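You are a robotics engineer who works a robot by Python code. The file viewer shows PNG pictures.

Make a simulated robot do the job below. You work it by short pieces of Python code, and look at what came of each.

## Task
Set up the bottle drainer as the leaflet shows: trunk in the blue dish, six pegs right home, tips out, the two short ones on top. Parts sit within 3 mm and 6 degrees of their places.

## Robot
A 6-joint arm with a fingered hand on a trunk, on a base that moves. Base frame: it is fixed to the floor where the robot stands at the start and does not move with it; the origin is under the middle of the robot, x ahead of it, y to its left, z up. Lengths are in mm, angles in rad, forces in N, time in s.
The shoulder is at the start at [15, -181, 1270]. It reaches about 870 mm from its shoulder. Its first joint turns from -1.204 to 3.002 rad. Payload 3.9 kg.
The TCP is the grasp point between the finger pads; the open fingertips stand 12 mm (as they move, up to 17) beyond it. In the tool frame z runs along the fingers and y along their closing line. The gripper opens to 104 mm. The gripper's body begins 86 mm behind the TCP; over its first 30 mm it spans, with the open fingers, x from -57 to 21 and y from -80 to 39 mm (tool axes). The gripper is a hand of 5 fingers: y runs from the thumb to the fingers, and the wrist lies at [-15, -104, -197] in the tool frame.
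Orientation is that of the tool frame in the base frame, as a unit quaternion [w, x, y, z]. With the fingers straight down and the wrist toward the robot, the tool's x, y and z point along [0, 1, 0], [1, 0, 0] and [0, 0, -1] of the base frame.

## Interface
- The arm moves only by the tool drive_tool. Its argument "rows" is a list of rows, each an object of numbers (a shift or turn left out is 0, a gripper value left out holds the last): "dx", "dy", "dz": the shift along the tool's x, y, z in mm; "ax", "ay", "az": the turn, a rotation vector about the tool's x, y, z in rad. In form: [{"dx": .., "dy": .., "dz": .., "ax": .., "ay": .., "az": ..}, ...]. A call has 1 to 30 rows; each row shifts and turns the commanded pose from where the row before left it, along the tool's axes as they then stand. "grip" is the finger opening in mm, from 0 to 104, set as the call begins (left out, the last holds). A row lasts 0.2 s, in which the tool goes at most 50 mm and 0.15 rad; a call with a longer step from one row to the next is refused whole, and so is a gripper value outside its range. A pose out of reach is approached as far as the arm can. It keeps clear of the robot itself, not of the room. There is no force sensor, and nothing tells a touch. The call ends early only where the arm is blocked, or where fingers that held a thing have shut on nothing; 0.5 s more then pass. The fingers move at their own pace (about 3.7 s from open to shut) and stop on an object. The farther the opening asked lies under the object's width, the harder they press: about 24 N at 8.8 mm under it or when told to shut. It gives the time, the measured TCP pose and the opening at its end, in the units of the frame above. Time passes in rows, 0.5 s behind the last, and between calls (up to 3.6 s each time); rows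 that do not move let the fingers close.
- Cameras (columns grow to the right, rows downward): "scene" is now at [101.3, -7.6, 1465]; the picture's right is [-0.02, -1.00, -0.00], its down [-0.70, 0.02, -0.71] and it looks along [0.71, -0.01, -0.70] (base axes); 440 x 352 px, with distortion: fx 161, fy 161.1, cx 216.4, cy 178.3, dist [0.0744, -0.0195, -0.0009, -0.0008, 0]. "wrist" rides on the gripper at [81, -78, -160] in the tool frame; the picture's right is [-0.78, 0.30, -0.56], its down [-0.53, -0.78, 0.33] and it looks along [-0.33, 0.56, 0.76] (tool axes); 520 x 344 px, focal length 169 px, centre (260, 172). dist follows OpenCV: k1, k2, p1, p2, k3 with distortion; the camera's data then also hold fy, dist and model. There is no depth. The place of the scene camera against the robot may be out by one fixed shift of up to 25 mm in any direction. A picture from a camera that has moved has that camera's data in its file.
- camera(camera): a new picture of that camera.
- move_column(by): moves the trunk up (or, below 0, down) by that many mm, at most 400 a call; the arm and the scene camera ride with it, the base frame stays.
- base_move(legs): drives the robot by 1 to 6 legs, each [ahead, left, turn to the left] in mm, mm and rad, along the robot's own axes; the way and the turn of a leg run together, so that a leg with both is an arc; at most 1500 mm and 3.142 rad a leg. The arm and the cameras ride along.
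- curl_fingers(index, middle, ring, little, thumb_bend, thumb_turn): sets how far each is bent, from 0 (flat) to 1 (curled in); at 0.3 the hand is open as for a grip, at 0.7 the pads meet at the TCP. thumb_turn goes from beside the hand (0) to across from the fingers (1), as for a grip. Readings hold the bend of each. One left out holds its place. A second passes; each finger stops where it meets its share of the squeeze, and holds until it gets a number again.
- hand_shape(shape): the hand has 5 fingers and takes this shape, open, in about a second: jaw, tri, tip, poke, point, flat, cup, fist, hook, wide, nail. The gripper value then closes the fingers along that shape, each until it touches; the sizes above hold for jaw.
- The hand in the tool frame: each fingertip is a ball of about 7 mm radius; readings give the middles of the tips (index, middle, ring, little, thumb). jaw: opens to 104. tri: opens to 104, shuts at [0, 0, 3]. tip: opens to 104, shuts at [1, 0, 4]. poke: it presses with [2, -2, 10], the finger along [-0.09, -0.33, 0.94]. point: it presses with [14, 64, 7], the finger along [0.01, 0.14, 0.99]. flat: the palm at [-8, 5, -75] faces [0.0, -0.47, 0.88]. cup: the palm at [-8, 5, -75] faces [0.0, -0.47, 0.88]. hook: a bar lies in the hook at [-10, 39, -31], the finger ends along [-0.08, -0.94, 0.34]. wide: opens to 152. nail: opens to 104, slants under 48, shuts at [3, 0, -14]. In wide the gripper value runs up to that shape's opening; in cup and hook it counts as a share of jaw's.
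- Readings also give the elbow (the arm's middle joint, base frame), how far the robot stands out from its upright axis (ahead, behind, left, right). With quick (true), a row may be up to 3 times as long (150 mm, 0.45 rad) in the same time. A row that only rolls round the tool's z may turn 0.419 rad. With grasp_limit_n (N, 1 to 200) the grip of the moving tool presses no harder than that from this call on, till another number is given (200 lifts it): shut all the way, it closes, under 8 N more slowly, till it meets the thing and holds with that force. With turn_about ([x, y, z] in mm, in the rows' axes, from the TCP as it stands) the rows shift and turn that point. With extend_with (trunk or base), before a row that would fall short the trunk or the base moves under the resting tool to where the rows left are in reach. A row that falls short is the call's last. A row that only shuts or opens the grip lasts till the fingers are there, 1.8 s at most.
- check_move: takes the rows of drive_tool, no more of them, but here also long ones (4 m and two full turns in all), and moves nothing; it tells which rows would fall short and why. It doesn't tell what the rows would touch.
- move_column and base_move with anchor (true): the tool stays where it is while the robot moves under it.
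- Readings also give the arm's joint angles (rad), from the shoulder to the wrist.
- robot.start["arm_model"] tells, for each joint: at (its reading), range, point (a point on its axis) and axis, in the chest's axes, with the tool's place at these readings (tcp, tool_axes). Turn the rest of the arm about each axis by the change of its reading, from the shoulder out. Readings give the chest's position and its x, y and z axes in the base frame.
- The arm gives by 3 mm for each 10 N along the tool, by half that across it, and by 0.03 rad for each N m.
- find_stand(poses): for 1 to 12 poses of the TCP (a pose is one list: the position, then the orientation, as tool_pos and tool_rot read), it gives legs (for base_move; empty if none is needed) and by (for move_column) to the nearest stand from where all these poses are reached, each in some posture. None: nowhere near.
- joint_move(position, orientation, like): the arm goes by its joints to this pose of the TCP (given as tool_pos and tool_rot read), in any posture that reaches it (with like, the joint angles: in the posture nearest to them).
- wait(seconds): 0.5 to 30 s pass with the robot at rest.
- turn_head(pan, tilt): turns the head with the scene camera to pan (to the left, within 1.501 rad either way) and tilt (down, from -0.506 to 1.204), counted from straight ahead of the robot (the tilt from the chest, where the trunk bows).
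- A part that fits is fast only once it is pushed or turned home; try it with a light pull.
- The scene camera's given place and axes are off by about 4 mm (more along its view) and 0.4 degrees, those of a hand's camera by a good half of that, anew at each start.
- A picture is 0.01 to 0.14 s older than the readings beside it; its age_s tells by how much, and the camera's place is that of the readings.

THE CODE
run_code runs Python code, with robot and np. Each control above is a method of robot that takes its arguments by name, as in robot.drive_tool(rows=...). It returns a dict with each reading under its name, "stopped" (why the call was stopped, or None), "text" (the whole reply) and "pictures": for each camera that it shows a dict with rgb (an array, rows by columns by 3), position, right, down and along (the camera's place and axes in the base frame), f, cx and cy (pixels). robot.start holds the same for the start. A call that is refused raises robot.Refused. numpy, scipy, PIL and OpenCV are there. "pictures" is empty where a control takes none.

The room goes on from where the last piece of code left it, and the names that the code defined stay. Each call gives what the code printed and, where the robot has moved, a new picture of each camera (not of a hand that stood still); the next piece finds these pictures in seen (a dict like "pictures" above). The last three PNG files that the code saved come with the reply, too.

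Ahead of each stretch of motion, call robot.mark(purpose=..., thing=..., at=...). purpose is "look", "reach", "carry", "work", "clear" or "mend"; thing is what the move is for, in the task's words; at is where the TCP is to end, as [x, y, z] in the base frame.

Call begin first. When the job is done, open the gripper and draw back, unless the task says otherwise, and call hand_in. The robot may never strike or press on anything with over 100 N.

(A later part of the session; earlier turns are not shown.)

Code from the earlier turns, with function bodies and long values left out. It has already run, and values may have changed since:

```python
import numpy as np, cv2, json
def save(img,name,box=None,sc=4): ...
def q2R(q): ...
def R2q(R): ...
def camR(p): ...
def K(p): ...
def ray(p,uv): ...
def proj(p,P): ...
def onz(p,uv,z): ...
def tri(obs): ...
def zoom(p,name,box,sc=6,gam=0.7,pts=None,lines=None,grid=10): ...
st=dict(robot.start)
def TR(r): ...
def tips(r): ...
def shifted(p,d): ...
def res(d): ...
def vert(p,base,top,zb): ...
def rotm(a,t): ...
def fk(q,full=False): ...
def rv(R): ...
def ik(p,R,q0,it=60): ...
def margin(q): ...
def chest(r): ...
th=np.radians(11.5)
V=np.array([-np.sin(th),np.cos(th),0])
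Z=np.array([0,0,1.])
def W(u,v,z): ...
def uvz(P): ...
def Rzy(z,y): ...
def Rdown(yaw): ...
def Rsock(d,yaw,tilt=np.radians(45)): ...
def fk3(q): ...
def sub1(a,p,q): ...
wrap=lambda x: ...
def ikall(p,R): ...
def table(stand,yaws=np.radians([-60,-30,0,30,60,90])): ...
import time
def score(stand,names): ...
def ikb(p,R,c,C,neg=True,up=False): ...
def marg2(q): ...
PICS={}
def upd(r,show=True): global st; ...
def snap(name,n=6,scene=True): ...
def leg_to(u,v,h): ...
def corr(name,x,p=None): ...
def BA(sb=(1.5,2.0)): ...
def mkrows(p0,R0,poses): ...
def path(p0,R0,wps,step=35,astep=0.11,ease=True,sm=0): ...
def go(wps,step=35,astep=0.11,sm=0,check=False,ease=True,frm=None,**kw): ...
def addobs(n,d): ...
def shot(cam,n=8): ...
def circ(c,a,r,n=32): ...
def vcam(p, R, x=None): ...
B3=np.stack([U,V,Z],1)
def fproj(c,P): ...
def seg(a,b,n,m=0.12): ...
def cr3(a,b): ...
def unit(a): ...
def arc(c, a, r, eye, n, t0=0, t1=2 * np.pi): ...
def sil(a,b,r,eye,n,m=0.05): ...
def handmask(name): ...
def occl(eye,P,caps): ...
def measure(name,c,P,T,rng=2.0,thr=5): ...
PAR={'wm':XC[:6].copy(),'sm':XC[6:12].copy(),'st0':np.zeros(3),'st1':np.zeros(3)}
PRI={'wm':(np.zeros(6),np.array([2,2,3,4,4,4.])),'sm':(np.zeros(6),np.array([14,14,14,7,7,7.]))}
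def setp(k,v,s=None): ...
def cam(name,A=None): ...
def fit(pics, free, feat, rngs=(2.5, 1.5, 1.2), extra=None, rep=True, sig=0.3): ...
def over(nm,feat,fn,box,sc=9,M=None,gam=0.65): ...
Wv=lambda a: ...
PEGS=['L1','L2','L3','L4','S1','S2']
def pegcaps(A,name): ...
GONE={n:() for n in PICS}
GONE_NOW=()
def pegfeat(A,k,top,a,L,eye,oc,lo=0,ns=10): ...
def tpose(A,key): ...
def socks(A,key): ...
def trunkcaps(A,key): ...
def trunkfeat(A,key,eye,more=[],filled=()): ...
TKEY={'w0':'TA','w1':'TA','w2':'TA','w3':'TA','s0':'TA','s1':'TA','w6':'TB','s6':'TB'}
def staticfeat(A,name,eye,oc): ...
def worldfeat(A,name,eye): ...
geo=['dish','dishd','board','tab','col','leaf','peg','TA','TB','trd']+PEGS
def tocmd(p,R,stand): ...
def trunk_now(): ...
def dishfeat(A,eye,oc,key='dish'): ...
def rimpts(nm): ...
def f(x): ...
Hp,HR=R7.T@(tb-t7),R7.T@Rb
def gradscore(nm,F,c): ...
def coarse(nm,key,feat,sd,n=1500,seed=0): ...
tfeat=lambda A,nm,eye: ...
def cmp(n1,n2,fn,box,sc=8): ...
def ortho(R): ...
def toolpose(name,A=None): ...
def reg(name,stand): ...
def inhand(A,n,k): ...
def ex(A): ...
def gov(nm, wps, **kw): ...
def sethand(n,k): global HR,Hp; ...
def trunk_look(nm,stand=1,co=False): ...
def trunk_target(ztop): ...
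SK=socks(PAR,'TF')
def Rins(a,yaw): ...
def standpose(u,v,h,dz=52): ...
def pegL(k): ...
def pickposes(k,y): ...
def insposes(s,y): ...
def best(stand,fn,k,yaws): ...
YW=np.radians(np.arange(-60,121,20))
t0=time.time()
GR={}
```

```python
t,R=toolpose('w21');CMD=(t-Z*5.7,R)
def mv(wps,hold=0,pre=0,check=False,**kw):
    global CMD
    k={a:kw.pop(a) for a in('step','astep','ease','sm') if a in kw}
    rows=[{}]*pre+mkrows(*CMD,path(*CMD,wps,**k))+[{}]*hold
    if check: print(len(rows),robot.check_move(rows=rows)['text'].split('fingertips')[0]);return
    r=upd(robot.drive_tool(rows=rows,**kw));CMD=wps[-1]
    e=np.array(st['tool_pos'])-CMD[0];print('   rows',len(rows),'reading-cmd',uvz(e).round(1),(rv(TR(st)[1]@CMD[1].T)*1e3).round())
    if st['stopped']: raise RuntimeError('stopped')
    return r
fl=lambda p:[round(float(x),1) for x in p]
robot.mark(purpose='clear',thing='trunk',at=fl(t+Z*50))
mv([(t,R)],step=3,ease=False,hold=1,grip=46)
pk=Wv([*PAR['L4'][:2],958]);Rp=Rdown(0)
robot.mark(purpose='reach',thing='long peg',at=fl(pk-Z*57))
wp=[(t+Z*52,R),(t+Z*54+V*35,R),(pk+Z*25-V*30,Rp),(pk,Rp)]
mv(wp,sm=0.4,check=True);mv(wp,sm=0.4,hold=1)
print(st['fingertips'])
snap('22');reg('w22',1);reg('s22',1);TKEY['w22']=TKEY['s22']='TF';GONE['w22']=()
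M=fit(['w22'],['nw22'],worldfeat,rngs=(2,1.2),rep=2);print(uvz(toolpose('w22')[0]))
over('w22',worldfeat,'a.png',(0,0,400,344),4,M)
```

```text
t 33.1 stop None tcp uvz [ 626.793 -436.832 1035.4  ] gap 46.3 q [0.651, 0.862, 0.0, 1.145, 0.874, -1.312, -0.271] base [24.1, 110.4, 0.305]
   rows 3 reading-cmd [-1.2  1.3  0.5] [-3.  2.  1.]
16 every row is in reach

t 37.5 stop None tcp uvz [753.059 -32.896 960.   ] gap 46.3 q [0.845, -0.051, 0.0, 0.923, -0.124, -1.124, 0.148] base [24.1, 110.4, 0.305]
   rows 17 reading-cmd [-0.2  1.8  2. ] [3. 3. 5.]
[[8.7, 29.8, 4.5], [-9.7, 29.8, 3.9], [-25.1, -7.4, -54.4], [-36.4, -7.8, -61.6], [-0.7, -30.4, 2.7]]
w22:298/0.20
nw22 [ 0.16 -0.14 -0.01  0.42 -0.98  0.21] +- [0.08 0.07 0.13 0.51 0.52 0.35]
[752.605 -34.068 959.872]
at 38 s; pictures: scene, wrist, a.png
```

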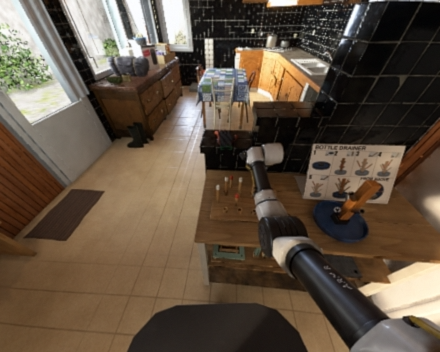

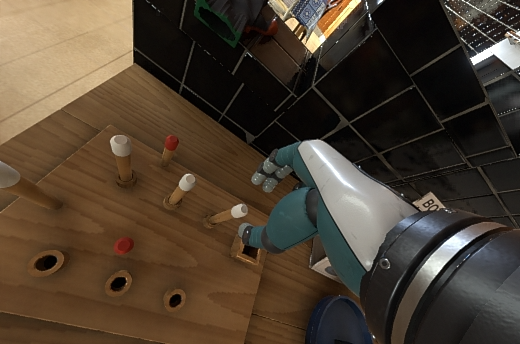

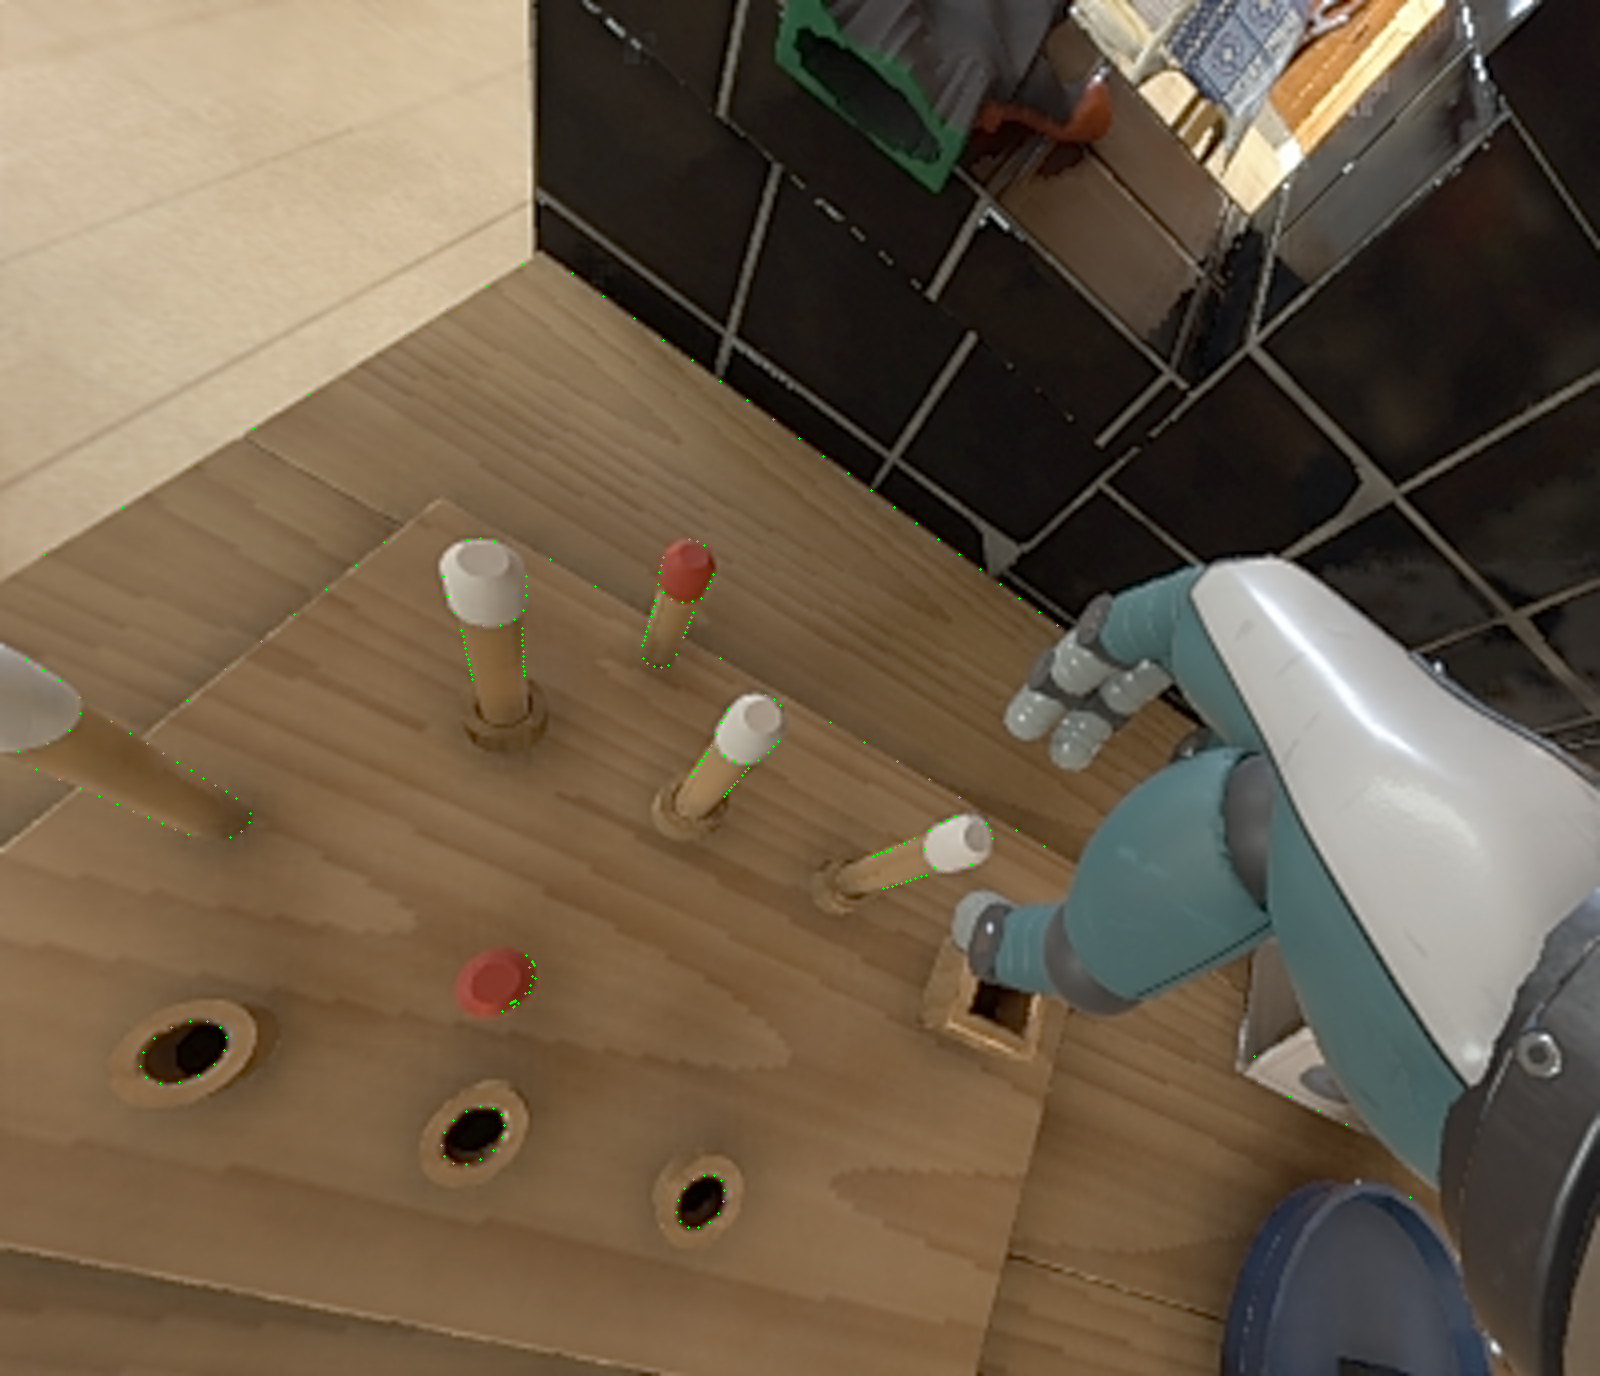

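```python
pics=['w0','w1','w2','w3','w6','w7','w8','w22']
M=fit(pics,geo+['TC','T8','wm','st0']+['n'+p for p in pics],worldfeat,rngs=(1.2,1.0),extra=ex,rep=False)
for k in ['wm','peg','board','dish']+PEGS: print(k,PAR[k].round(2))
CMD=toolpose('w22')
GP=np.array([-0.2,0.7,4.])
def grasp_pose(k,R,depth=30):
    top,a,L=pegcaps(PAR,'w1')[k];return top-a*depth-R@GP,R
mv([grasp_pose('L4',Rp)],step=22,grip=30,hold=1);print(st['fingertips'])
def look(nm,stand,scene=False):
    snap(nm,scene=scene);n='w'+nm;reg(n,stand);TKEY[n]=TNOW;GONE[n]=tuple(GONE_NOW)
    if scene: reg('s'+nm,stand);TKEY['s'+nm]=TNOW;GONE['s'+nm]=tuple(GONE_NOW)
    return n
TNOW='TF'
n=look('23',1);M=fit([n],['n'+n],worldfeat,rngs=(2,1.2),rep=2)
t,R=toolpose(n);top,a,L=pegcaps(PAR,n)['L4'];print('peg in tool',R.T@(top-a*30-t),R.T@a)
over(n,worldfeat,'a.png',(190,150,300,250),10,M)
```

```text
wm [-0.04 -0.35 -1.43  3.92  1.14 -0.12]
peg [  6.93   8.25 132.3   92.29  20.55   4.     6.37]
board [ 583.18 -179.16  795.35    0.58  239.9   366.84]
dish [ 626.2  -436.96  833.65    4.37]
L1 [684.95 156.87   0.92  -0.46]
L2 [751.25 115.46   2.7   -2.16]
L3 [752.22  40.57   2.02  -0.33]
L4 [752.95 -34.55   3.49   0.94]
S1 [807.16  88.35   0.13  -0.2 ]
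S2 [671.59  57.66  -0.     0.94]
t 38.9 stop None tcp uvz [752.403 -35.62  900.1  ] gap 28.5 q [0.838, -0.045, 0.0, 0.74, -0.133, -0.935, 0.171] base [24.1, 110.4, 0.305]
   rows 5 reading-cmd [ 0.3 -1.2 -1.6] [3. 3. 5.]
[[9.4, 21.8, 4.1], [-9.8, 21.2, 4.1], [-25.1, -7.4, -54.4], [-36.4, -7.8, -61.6], [0.2, -21.6, 2.8]]
w23:243/0.15
nw23 [-0.39 -0.08  0.66  0.55 -0.04 -2.92] +- [0.06 0.04 0.1  0.39 0.43 0.33]
peg in tool [ 0.219 -0.16   3.697] [ 0.002  0.002 -1.   ]
at 39 s; pictures: scene, wrist, a.png
```

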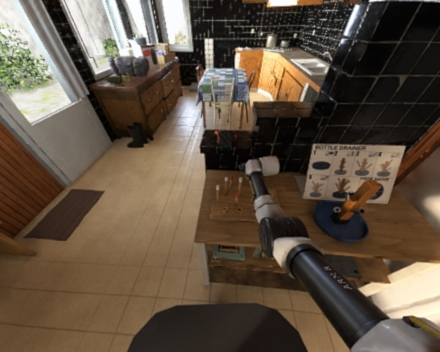

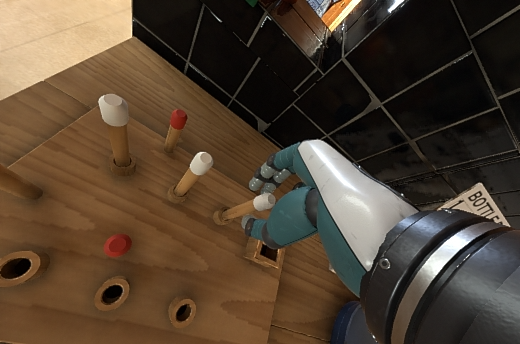

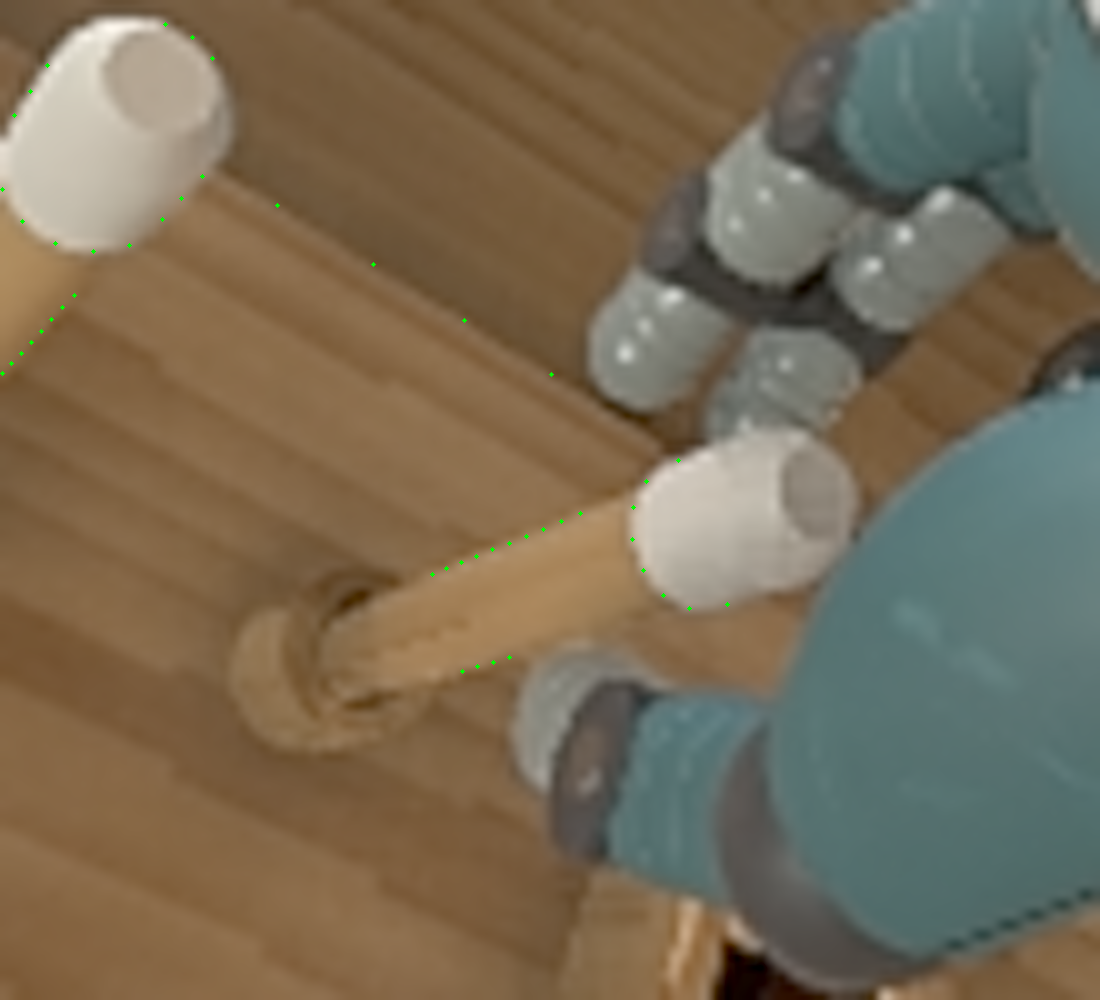

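```python
CMD=toolpose('w23')
upd(robot.drive_tool(rows=[{}],grip=0,grasp_limit_n=14));print(st['fingertips'],st['bend'])
n=look('24',1);M=fit([n],['n'+n],worldfeat,rngs=(2,1.2),rep=2)
over(n,worldfeat,'a.png',(190,150,300,250),10,M)
```

```text
t 40.7 stop None tcp uvz [752.305 -35.6   900.   ] gap 7.0 q [0.838, -0.045, 0.0, 0.742, -0.134, -0.935, 0.173] base [24.1, 110.4, 0.305]
[[9.6, 6.8, 3.4], [-7.7, 10.3, 3.5], [-25.1, -7.3, -59.5], [-35.4, -7.2, -65.5], [1.6, -11.3, 1.7]] [0.7, 0.68, 0.98, 0.99, 0.66, 1.0]
w24:239/0.14
nw24 [-0.31 -0.01  0.88  0.5  -0.22 -3.09] +- [0.06 0.04 0.1  0.41 0.44 0.33]
at 41 s; pictures: scene, wrist, a.png
```

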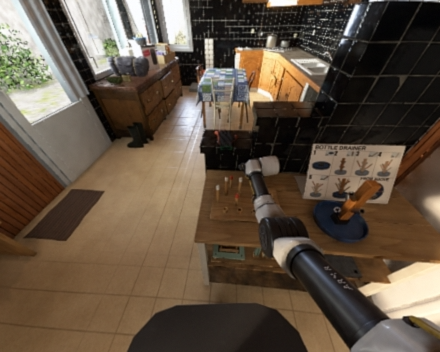

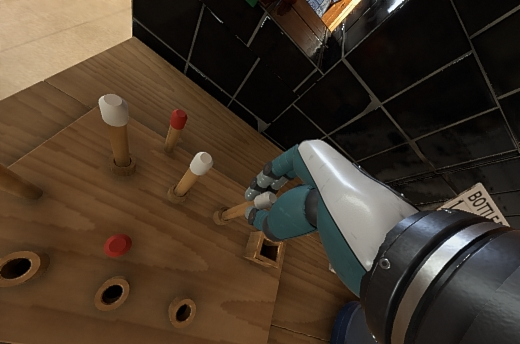

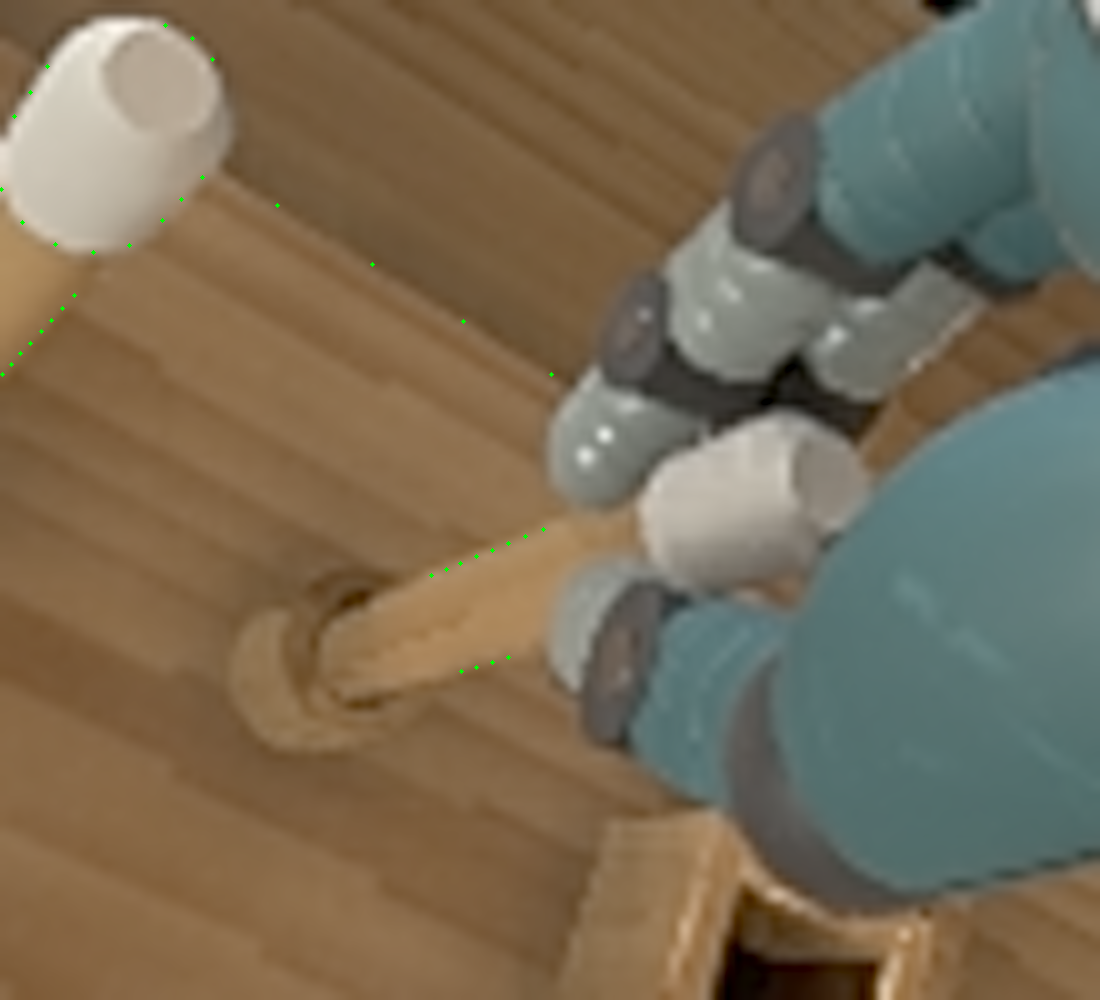

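```python
def pegfeat(A,k,top,a,L,eye,oc,lo=0,ns=10):
    rs,rc,_,_,cl,dh,rt=A['peg'];F=[];hid=[(eye,eye+1,1e4)];ca=a@unit(eye-top)
    F.append((k+'sh',)+sil(top-a*(L-lo-3),top-a*(cl+18),rs,eye,ns)+(oc if ca<0.975 else hid,))
    F.append((k+'cap',)+sil(top-a*cl,top-a*dh,rc,eye,4,0.15)+(oc if ca<0.975 else hid,))
    F.append((k+'capb',)+arc(top-a*cl,a,rc,eye,10,-1.3,1.3)+(oc,))
    F.append((k+'top',)+arc(top,a,rt,eye,14)+(oc if ca>0.7 else hid,))
    F.append((k+'ch',)+arc(top-a*dh,a,rc,eye,8,np.pi-1.3,np.pi+1.3)+(oc if ca>0.93 else hid,))
    F.append((k+'end',)+arc(top-a*L,a,rs-0.3,eye,7,-1.1,1.1)+(oc if lo==0 and ca<0.985 else hid,))
    return F
PAR['peg'][5:]=3.5,4.9;PRI['peg']=(PAR['peg'].copy(),np.ones(7)*2)
pics=['w0','w1','w2','w3','w6','w7','w8','w22','w23']
M=fit(pics,geo+['TC','T8','wm','st0']+['n'+p for p in pics],worldfeat,rngs=(1.2,1.0,1.0),extra=ex,rep=False)
for k in ['wm','peg','board','dish']+PEGS: print(k,PAR[k].round(2))
over('w23',worldfeat,'b.png',(85,85,285,265),6,M)
def finemask(name):
    p=PICS[name];m=np.zeros((344,520),np.uint8)
    cv2.fillPoly(m,[np.array([(272,150),(300,137),(325,137),(420,205),(520,203),(520,344),(358,344),(355,295),(320,262),(316,236),(281,250),(263,243),(261,222),(267,214),(271,203),(278,194),(290,187),(272,187),(256,184),(255,174),(262,163)])],1)
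    t=fproj(cam(name),toolpose(name)[0]+np.array(p['rd']['fingertips'])@toolpose(name)[1].T);I=lambda x:tuple(int(round(v)) for v in x)
    cv2.line(m,I(t[0]),I(t[0]+[6,-9]),1,14);cv2.line(m,I(t[4]),I(t[4]+[18,6]),1,17)
    p['mask']=m
def held(A,n):
    t,R=toolpose(n,A);h=A['h'+n];a=-unit(np.array([h[2]*1e-3,h[3]*1e-3,1]));top=np.array([h[0],h[1],4])+a*h[4];return t+R@top,R@a
HL={}
def heldfeat(A,n,eye,oc=[],lo=0):
    top,a=held(A,n);return pegfeat(A,'H',top,a,HL[n],eye,oc,lo=lo,ns=16)
def fitheld(n,L,h0,sd=(1.5,1.5,40,40,2),co=True,lo=0):
    HL[n]=L;finemask(n);setp('h'+n,h0,sd);f=lambda A,nm,eye:heldfeat(A,nm,eye,lo=lo)
    if co: coarse(n,'h'+n,f,np.array(sd)*0.7,1000)
    M=fit([n],['h'+n],f,rngs=(1.5,1.0,1.0),rep=2);top,a=held(PAR,n);t,R=toolpose(n);print('end in tool',R.T@(top-a*L-t))
    return M
CMD=toolpose('w24');GONE_NOW=('L4',)
m_,a_=socks(PAR,'TF')['lowL']
robot.mark(purpose='carry',thing='long peg',at=fl(m_+a_*75))
mv([(CMD[0]+Z*45,CMD[1])],step=15,hold=1);print(st['fingertips'])
n=look('25',1);fit([n],['n'+n],worldfeat,rngs=(2,1.2),rep=2)
M=fitheld(n,pegL('L'),[-0.3,1,0,-15,30])
over(n,heldfeat,'a.png',(200,165,295,245),12,M)
```

```text
wm [-0.17 -0.17 -2.19  3.46  2.09  0.19]
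peg [  6.94   8.24 133.9   93.6   21.98   5.43   4.95]
board [ 582.97 -179.31  795.54    0.58  239.69  366.69]
dish [ 625.54 -437.05  834.25    4.52]
L1 [684.62 156.69   0.34  -0.08]
L2 [750.82 115.36   2.88  -0.79]
L3 [751.71  40.38   0.9   -1.38]
L4 [752.56 -34.68   3.85   0.1 ]
S1 [806.84  88.15   0.42  -0.89]
S2 [671.26  57.53   0.04  -0.46]
t 42.0 stop None tcp uvz [751.94  -33.383 946.   ] gap 6.3 q [0.836, -0.051, 0.0, 0.895, -0.133, -1.087, 0.164] base [24.0, 110.4, 0.305]
   rows 5 reading-cmd [-1.1  1.4 -0.5] [ 3. -1. -8.]
[[9.6, 6.8, 3.4], [-8.8, 10.3, 3.6], [-25.0, -3.8, -65.5], [-36.7, -5.8, -70.2], [1.6, -11.3, 1.7]]
w25:312/0.15
nw25 [ 0.68  0.1   0.54  1.22 -1.34 -0.01] +- [0.07 0.05 0.11 0.44 0.46 0.34]
w25:48/0.15
hw25 [ -0.91   1.06   5.14 -29.67  32.06] +- [0.56 0.62 3.1  3.65 1.11]
end in tool [ -0.382  -1.963 105.797]
at 42 s; pictures: scene, wrist, b.png, a.png
```

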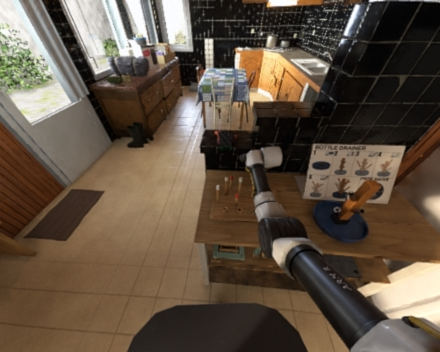

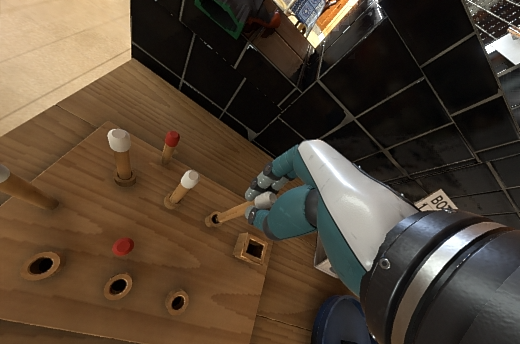

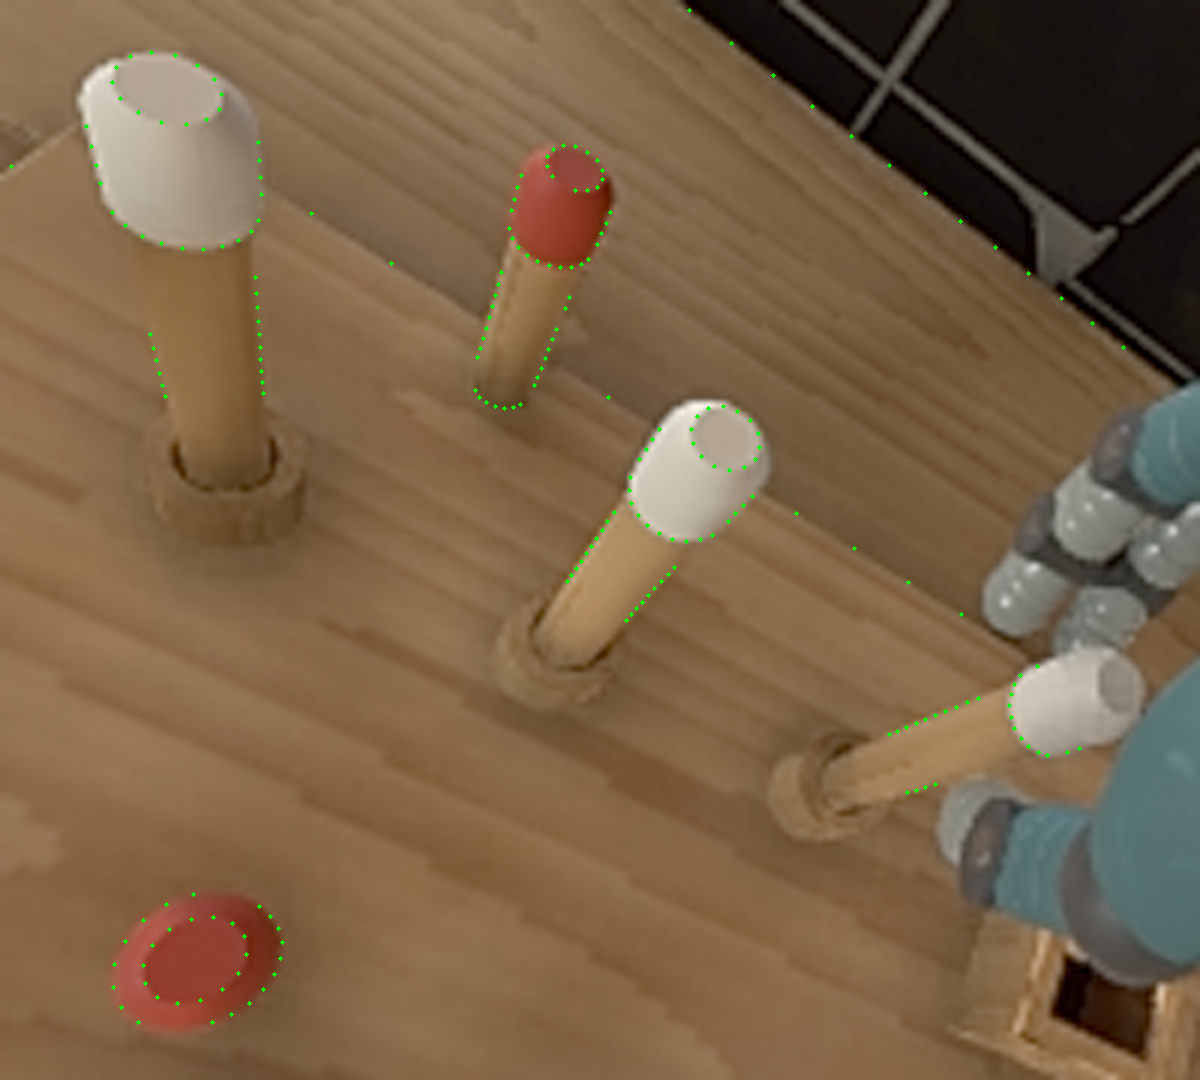

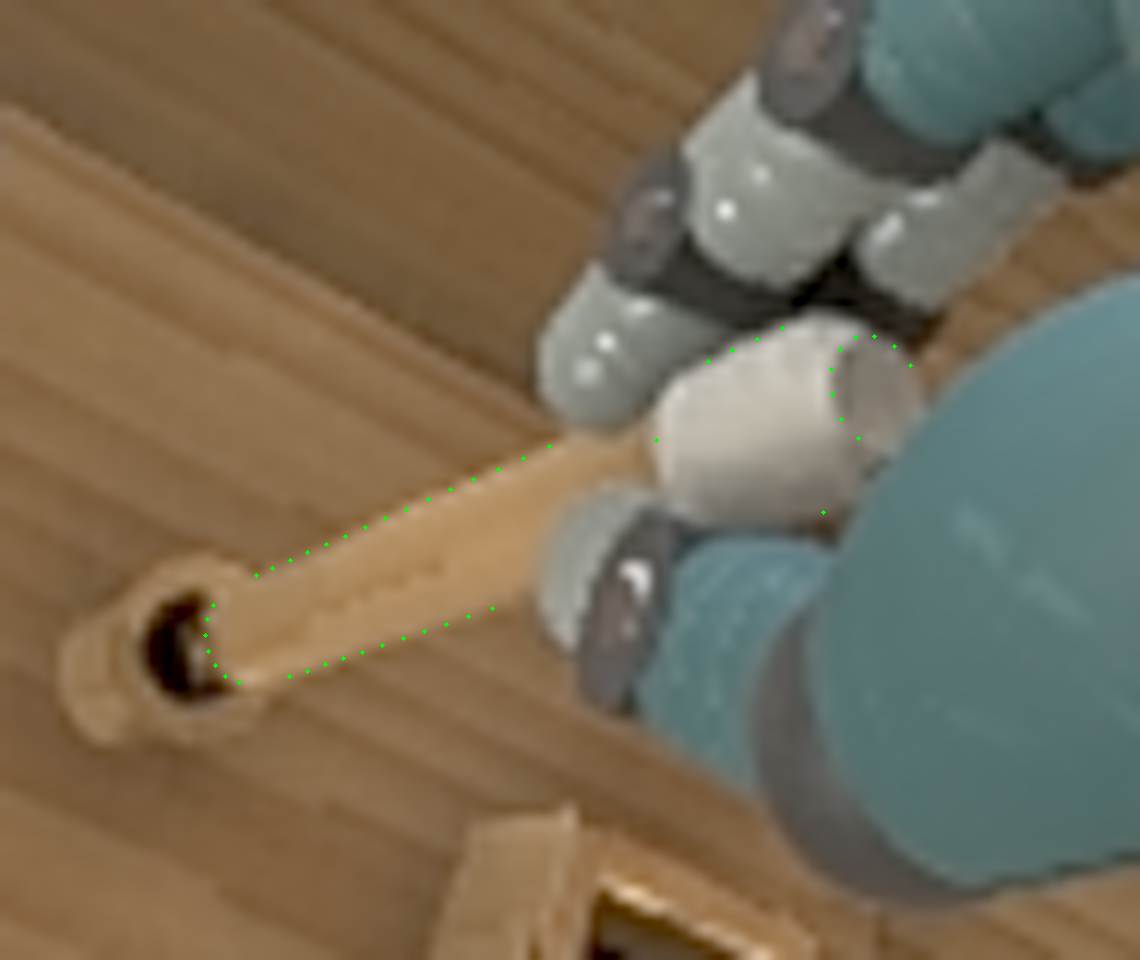

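```python
HS=np.array([(8,30,-25,11),(-9,30,-25,11),(5,38,-60,14),(-12,38,-60,14),(-27,25,-40,14),(-43,20,-48,14),(-15,5,-95,42),(0,-28,-20,13),(3,-42,-50,18),(0,-45,-85,22),(-15,-45,-120,45),(-15,-75,-160,48),(-15,-104,-197,70),(81,-78,-160,38),(50,-85,-165,25),(9,20,4,8),(-9,20,4,8),(0,-21,2,8)],float)
PLACED={}
def obstacles(skip=()):
    o={}
    for k,(t,a,L) in pegcaps(PAR,'now').items(): o[k]=(t-a*5,t-a*L,8.5)
    t,R=tpose(PAR,TNOW);o['trunk']=(t-Z*14,t-Z*260,24)
    for k,(m,a) in socks(PAR,TNOW).items():
        o[k]=(m-a*8,m-a*40,12)
        if k in PLACED: o['p'+k]=(m,m+a*(PLACED[k]-5),8.5)
    return {k:v for k,v in o.items() if k not in skip}
def dseg(P,a,b):
    d=b-a;t=np.clip((P-a)@d/(d@d),0,1);return np.linalg.norm(P-a-t[:,None]*d,axis=1)
def clear(poses,pegL_=None,skip=(),stands=None,show=True):
    S=HS if pegL_ is None else np.vstack([HS,[(0,0,z,7.5) for z in np.arange(10,pegL_-30,8)]]);o=obstacles(skip);res={};l=PAR['leaf']
    BL,TL,BR=Wv(l[:3]),Wv(l[3:6]),Wv([l[6],l[7],l[2]]);e1,e2=BR-BL,TL-BL;qs=[]
    for i,(p,R) in enumerate(poses):
        P=p+S[:,:3]@R.T;r=S[:,3];c,C=chest(st) if stands is None else stands[i]
        q=ikb(p,R,c,C);qs.append(q)
        if q is not None:
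            ps=fk(q,True)[2]@C.T+c;F=np.vstack([np.linspace(ps[4],ps[2],7),np.linspace(ps[2],ps[1],5)]);P=np.vstack([P,F]);r=np.r_[r,np.full(len(F),60)]
        dd={k:dseg(P,a,b)-rr-r for k,(a,b,rr) in o.items()}
        s1=np.clip((P-BL)@e1/(e1@e1),0,1);s2=np.clip((P-BL)@e2/(e2@e2),0,1);dd['leaf']=np.linalg.norm(P-BL-np.outer(s1,e1)-np.outer(s2,e2),axis=1)-r
        Pu=uvz(P);dd['table']=np.where(Pu[:,0]+r>455,Pu[:,2]-r-796,999);dd['wall']=975-Pu[:,0]-r
        dd['dish']=np.hypot(np.maximum(np.linalg.norm(Pu[:,:2]-PAR['dish'][:2],axis=1)-110,0),np.maximum(Pu[:,2]-816,0))-r;dd['fridge']=Pu[:,1]-r+960
        for k,d in dd.items():
            if d.min()<res.get(k,(1e9,))[0]: res[k]=(round(float(d.min())),i,int(d.argmin()))
    ms=[marg2(q) for q in qs]
    if show: print('clear',sorted([(v,k) for k,v in res.items()])[:5],'margins',np.round(ms,2))
    return min(v[0] for v in res.values()),min(ms)
def align(a,b):
    ax=np.cross(a,b);s=np.linalg.norm(ax);return np.eye(3) if s<1e-9 else rotm(ax,np.arctan2(s,a@b))
def ins_pose(n,s,gap,R0,off=np.zeros(3)):
    # tool pose that puts the held peg's end 'gap' mm before the mouth, on the axis
    t,R=toolpose(n);top,a=held(PAR,n);e=R.T@(top-a*HL[n]-t);at=R.T@a;m,ax=socks(PAR,TKEY[n])[s]
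    Rn=align(R0@at,ax)@R0;return m+ax*gap+off-Rn@e,Rn
Ri=Rins(a_,np.radians(-30));tg=ins_pose('w25','lowL',40,Ri)
CMD=toolpose('w25');wp=[(CMD[0]+Z*20-V*10,CMD[1]),tg]
clear(path(*CMD,wp,sm=0.4),134);mv(wp,sm=0.4,check=True)
```

```text
clear [((36, 9, 29), 'lowL'), ((44, 9, 29), 'trunk'), ((50, 9, 29), 'topL'), ((59, 0, 29), 'table'), ((59, 9, 29), 'midF')] margins [0.43 0.45 0.47 0.49 0.51 0.54 0.57 0.58 0.6  0.61]
10 every row is in reach
at 42 s; pictures: scene, wrist
```

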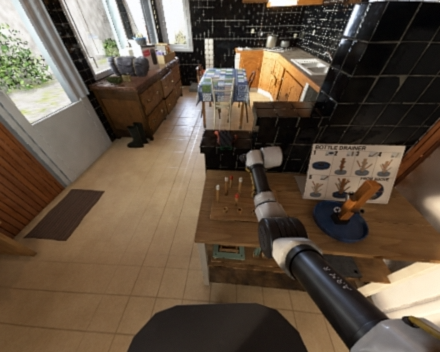

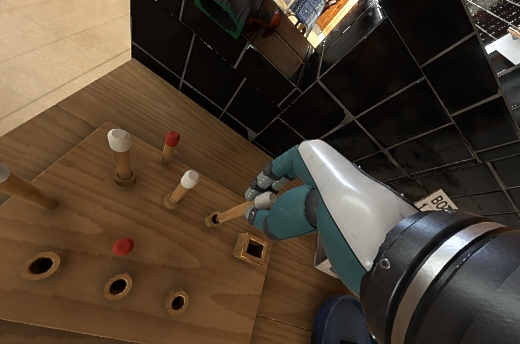

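```python
mv(wp,sm=0.4,hold=1);print(st['fingertips'])
def worldfeat(A,name,eye):
    pc={k:(t,t-a*L,13) for k,(t,a,L) in pegcaps(PAR,name).items()};key=TKEY[name];tc=list(trunkcaps(PAR,key).values());F=[];more=[]
    if 'h'+name in PAR:
        top,a=held(PAR,name);more.append((top,top-a*(HL[name]-3),9.5))
    pl=PLC.get(name,{});sk=socks(PAR,key)
    for k,Lp in pl.items(): more.append((sk[k][0]+sk[k][1]*12,sk[k][0]+sk[k][1]*Lp,12))
    for k,(t,a,L) in pegcaps(A,name).items(): F+=pegfeat(A,k,t,a,L,eye,tc+more+[v for kk,v in pc.items() if kk!=k],lo=45 if k in('L2','L3','L4') else 0)
    F+=trunkfeat(A,key,eye,list(pc.values())+more,filled=tuple(pl))+dishfeat(A,eye,tc+more,DKEY.get(name,'dish'))+staticfeat(A,name,eye,tc+more+list(pc.values()))
    return F
PLC={};DKEY={}
def allfeat(A,n,eye): return worldfeat(A,n,eye)+(heldfeat(A,n,eye,lo=LO.get(n,0)) if 'h'+n in PAR else [])
LO={}
n=look('26',1,scene=True)
fitheld(n,pegL('L'),PAR['hw25'],sd=(1,1,30,30,1))
over(n,allfeat,'a.png',(120,110,340,300),6)
zoom(PICS[n],'b.png',(0,0,520,344),3,grid=0)
```

```text
t 44.6 stop None tcp uvz [ 613.17  -298.642 1001.4  ] gap 4.9 q [0.311, 0.211, 0.0, 1.51, -0.812, -1.155, 0.483] base [24.1, 110.4, 0.305]
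   rows 11 reading-cmd [-0.9 -0.8  1. ] [-5. -3.  6.]
[[9.6, 6.8, 3.4], [-8.8, 10.3, 3.6], [-25.0, -3.8, -65.5], [-36.7, -5.8, -70.2], [0.6, -10.1, 2.9]]
w26:47/0.26
hw26 [ -0.75   1.01  11.84 -34.84  32.83] +- [0.39 0.42 3.06 3.33 0.74]
end in tool [  0.449  -2.511 105.   ]
at 45 s; pictures: scene, wrist, a.png, b.png
```

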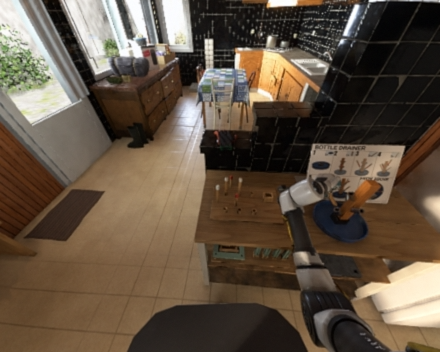

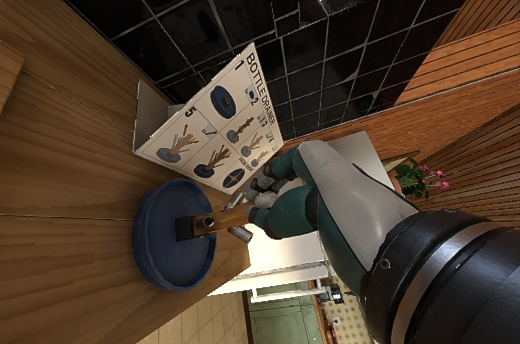

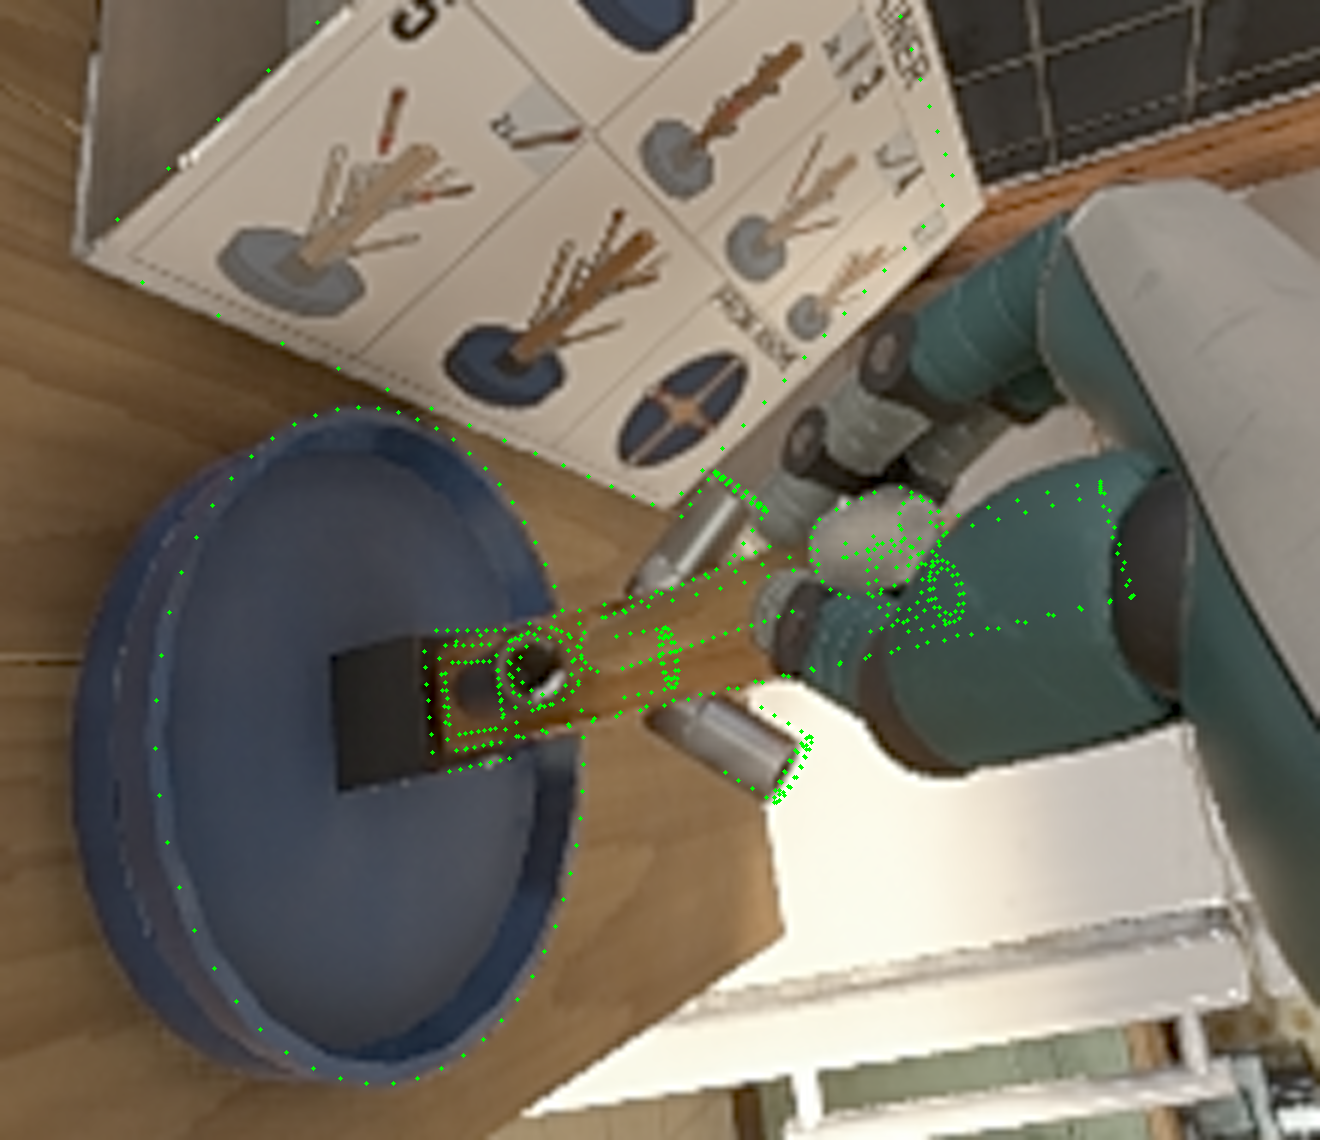

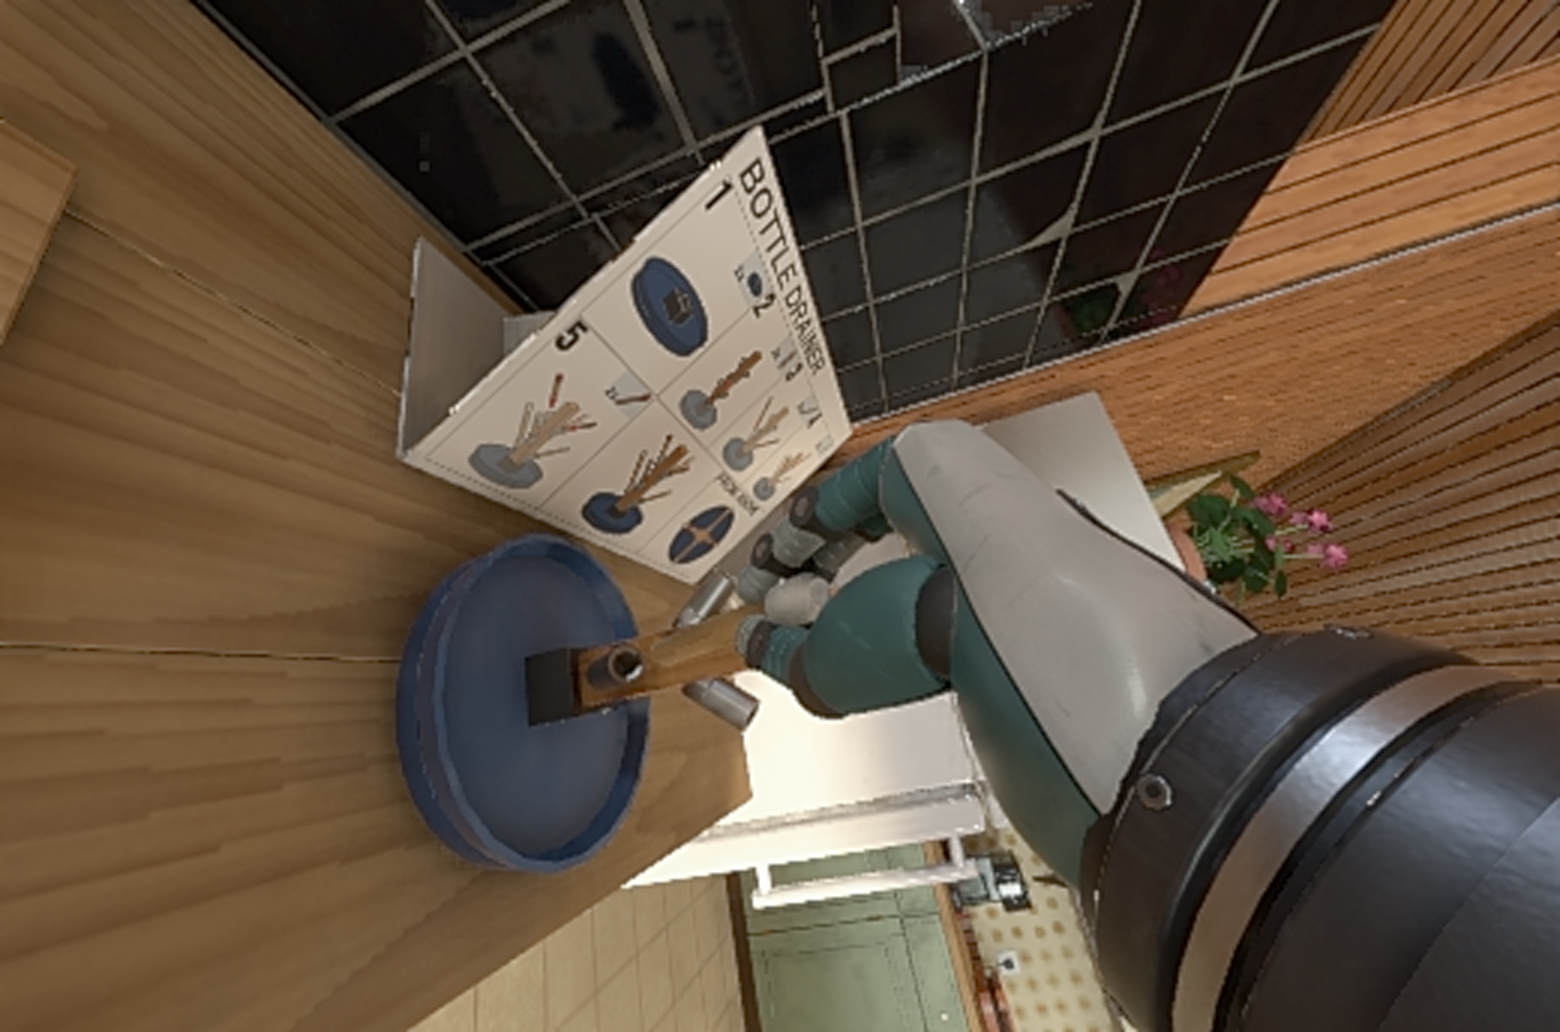

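```python
PRI['T21']=(PAR['T21'].copy(),np.array([5,5,5,30,30,40.]));PRI['TF']=(PAR['TF'].copy(),np.array([5,5,5,20,20,40.]))
PAR['leaf'][3:6]=Wv([0,0,0])+uvz(tri([(cam('w26'),(253.5,41.5)),(cam('w1'),(311,114.3)),(cam('w6'),(279,103.5))])[0]);print(PAR['leaf'])
fit(['w26'],['nw26','TF'],worldfeat,rngs=(2.5,1.5),rep=2)
pics=['w0','w1','w2','w3','w6','w7','w8','w21','w22','w23','w26']
def ex2(A): return np.r_[ex(A),(A['TF'][2]-A['T21'][2])/0.3]
M=fit(pics,geo+['TC','T8','T21','TF','wm','st0']+['n'+p for p in pics],worldfeat,rngs=(1.8,1.2,1.0),extra=ex2,rep=False)
for k in ['wm','peg','board','dish','dishd','trd','leaf','T21','TF','nw26','nw21']: print(k,PAR[k].round(2))
print('shoulder gap',PAR['TF'][2]-PAR['trd'][1]-PAR['dish'][2])
over('w26',worldfeat,'a.png',(168,182,268,252),14,M)
zoom(PICS['w26'],'b.png',(168,182,288,252),12,gam=0.5,grid=0)
```

```text
[ 762.911 -320.539  785.42   917.164 -322.538 1046.648  767.066 -748.429]
w26:181/0.41
nw26 [ 1.28 -1.61  1.35  2.14  2.6  -0.78] +- [0.3  0.29 0.3  0.97 0.86 1.04]
TF [ 627.81 -443.   1055.65   -5.73    4.06   62.75] +- [0.53 1.29 0.49 5.59 2.9  4.97]
wm [-1.56  0.7   0.58  3.03  0.83  0.35]
peg [  6.95   8.24 133.93  93.63  22.01   5.57   4.95]
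board [ 583.07 -179.27  792.03    0.59  239.79  366.73]
dish [ 625.91 -437.35  830.65    4.15]
dishd [ 22.12  25.35  11.74  15.71  -0.14 109.81 -18.92]
trd [ 17.32 225.47  45.7   61.52 116.93 171.24  39.73  11.26   8.3   -0.06]
leaf [ 763.43 -322.72  781.94  914.98 -320.83 1044.21  766.85 -746.02]
T21 [ 627.17 -437.45 1055.06    1.33    6.04   85.73]
TF [ 627.44 -436.15 1054.7   -23.1     2.93   83.45]
nw26 [ 0.55 -0.37  0.71  4.2   0.98 -0.44]
nw21 [-1.15  0.43  0.36  1.25  0.57 -1.15]
shoulder gap -1.4255120071117062
at 45 s; pictures: a.png, b.png
```

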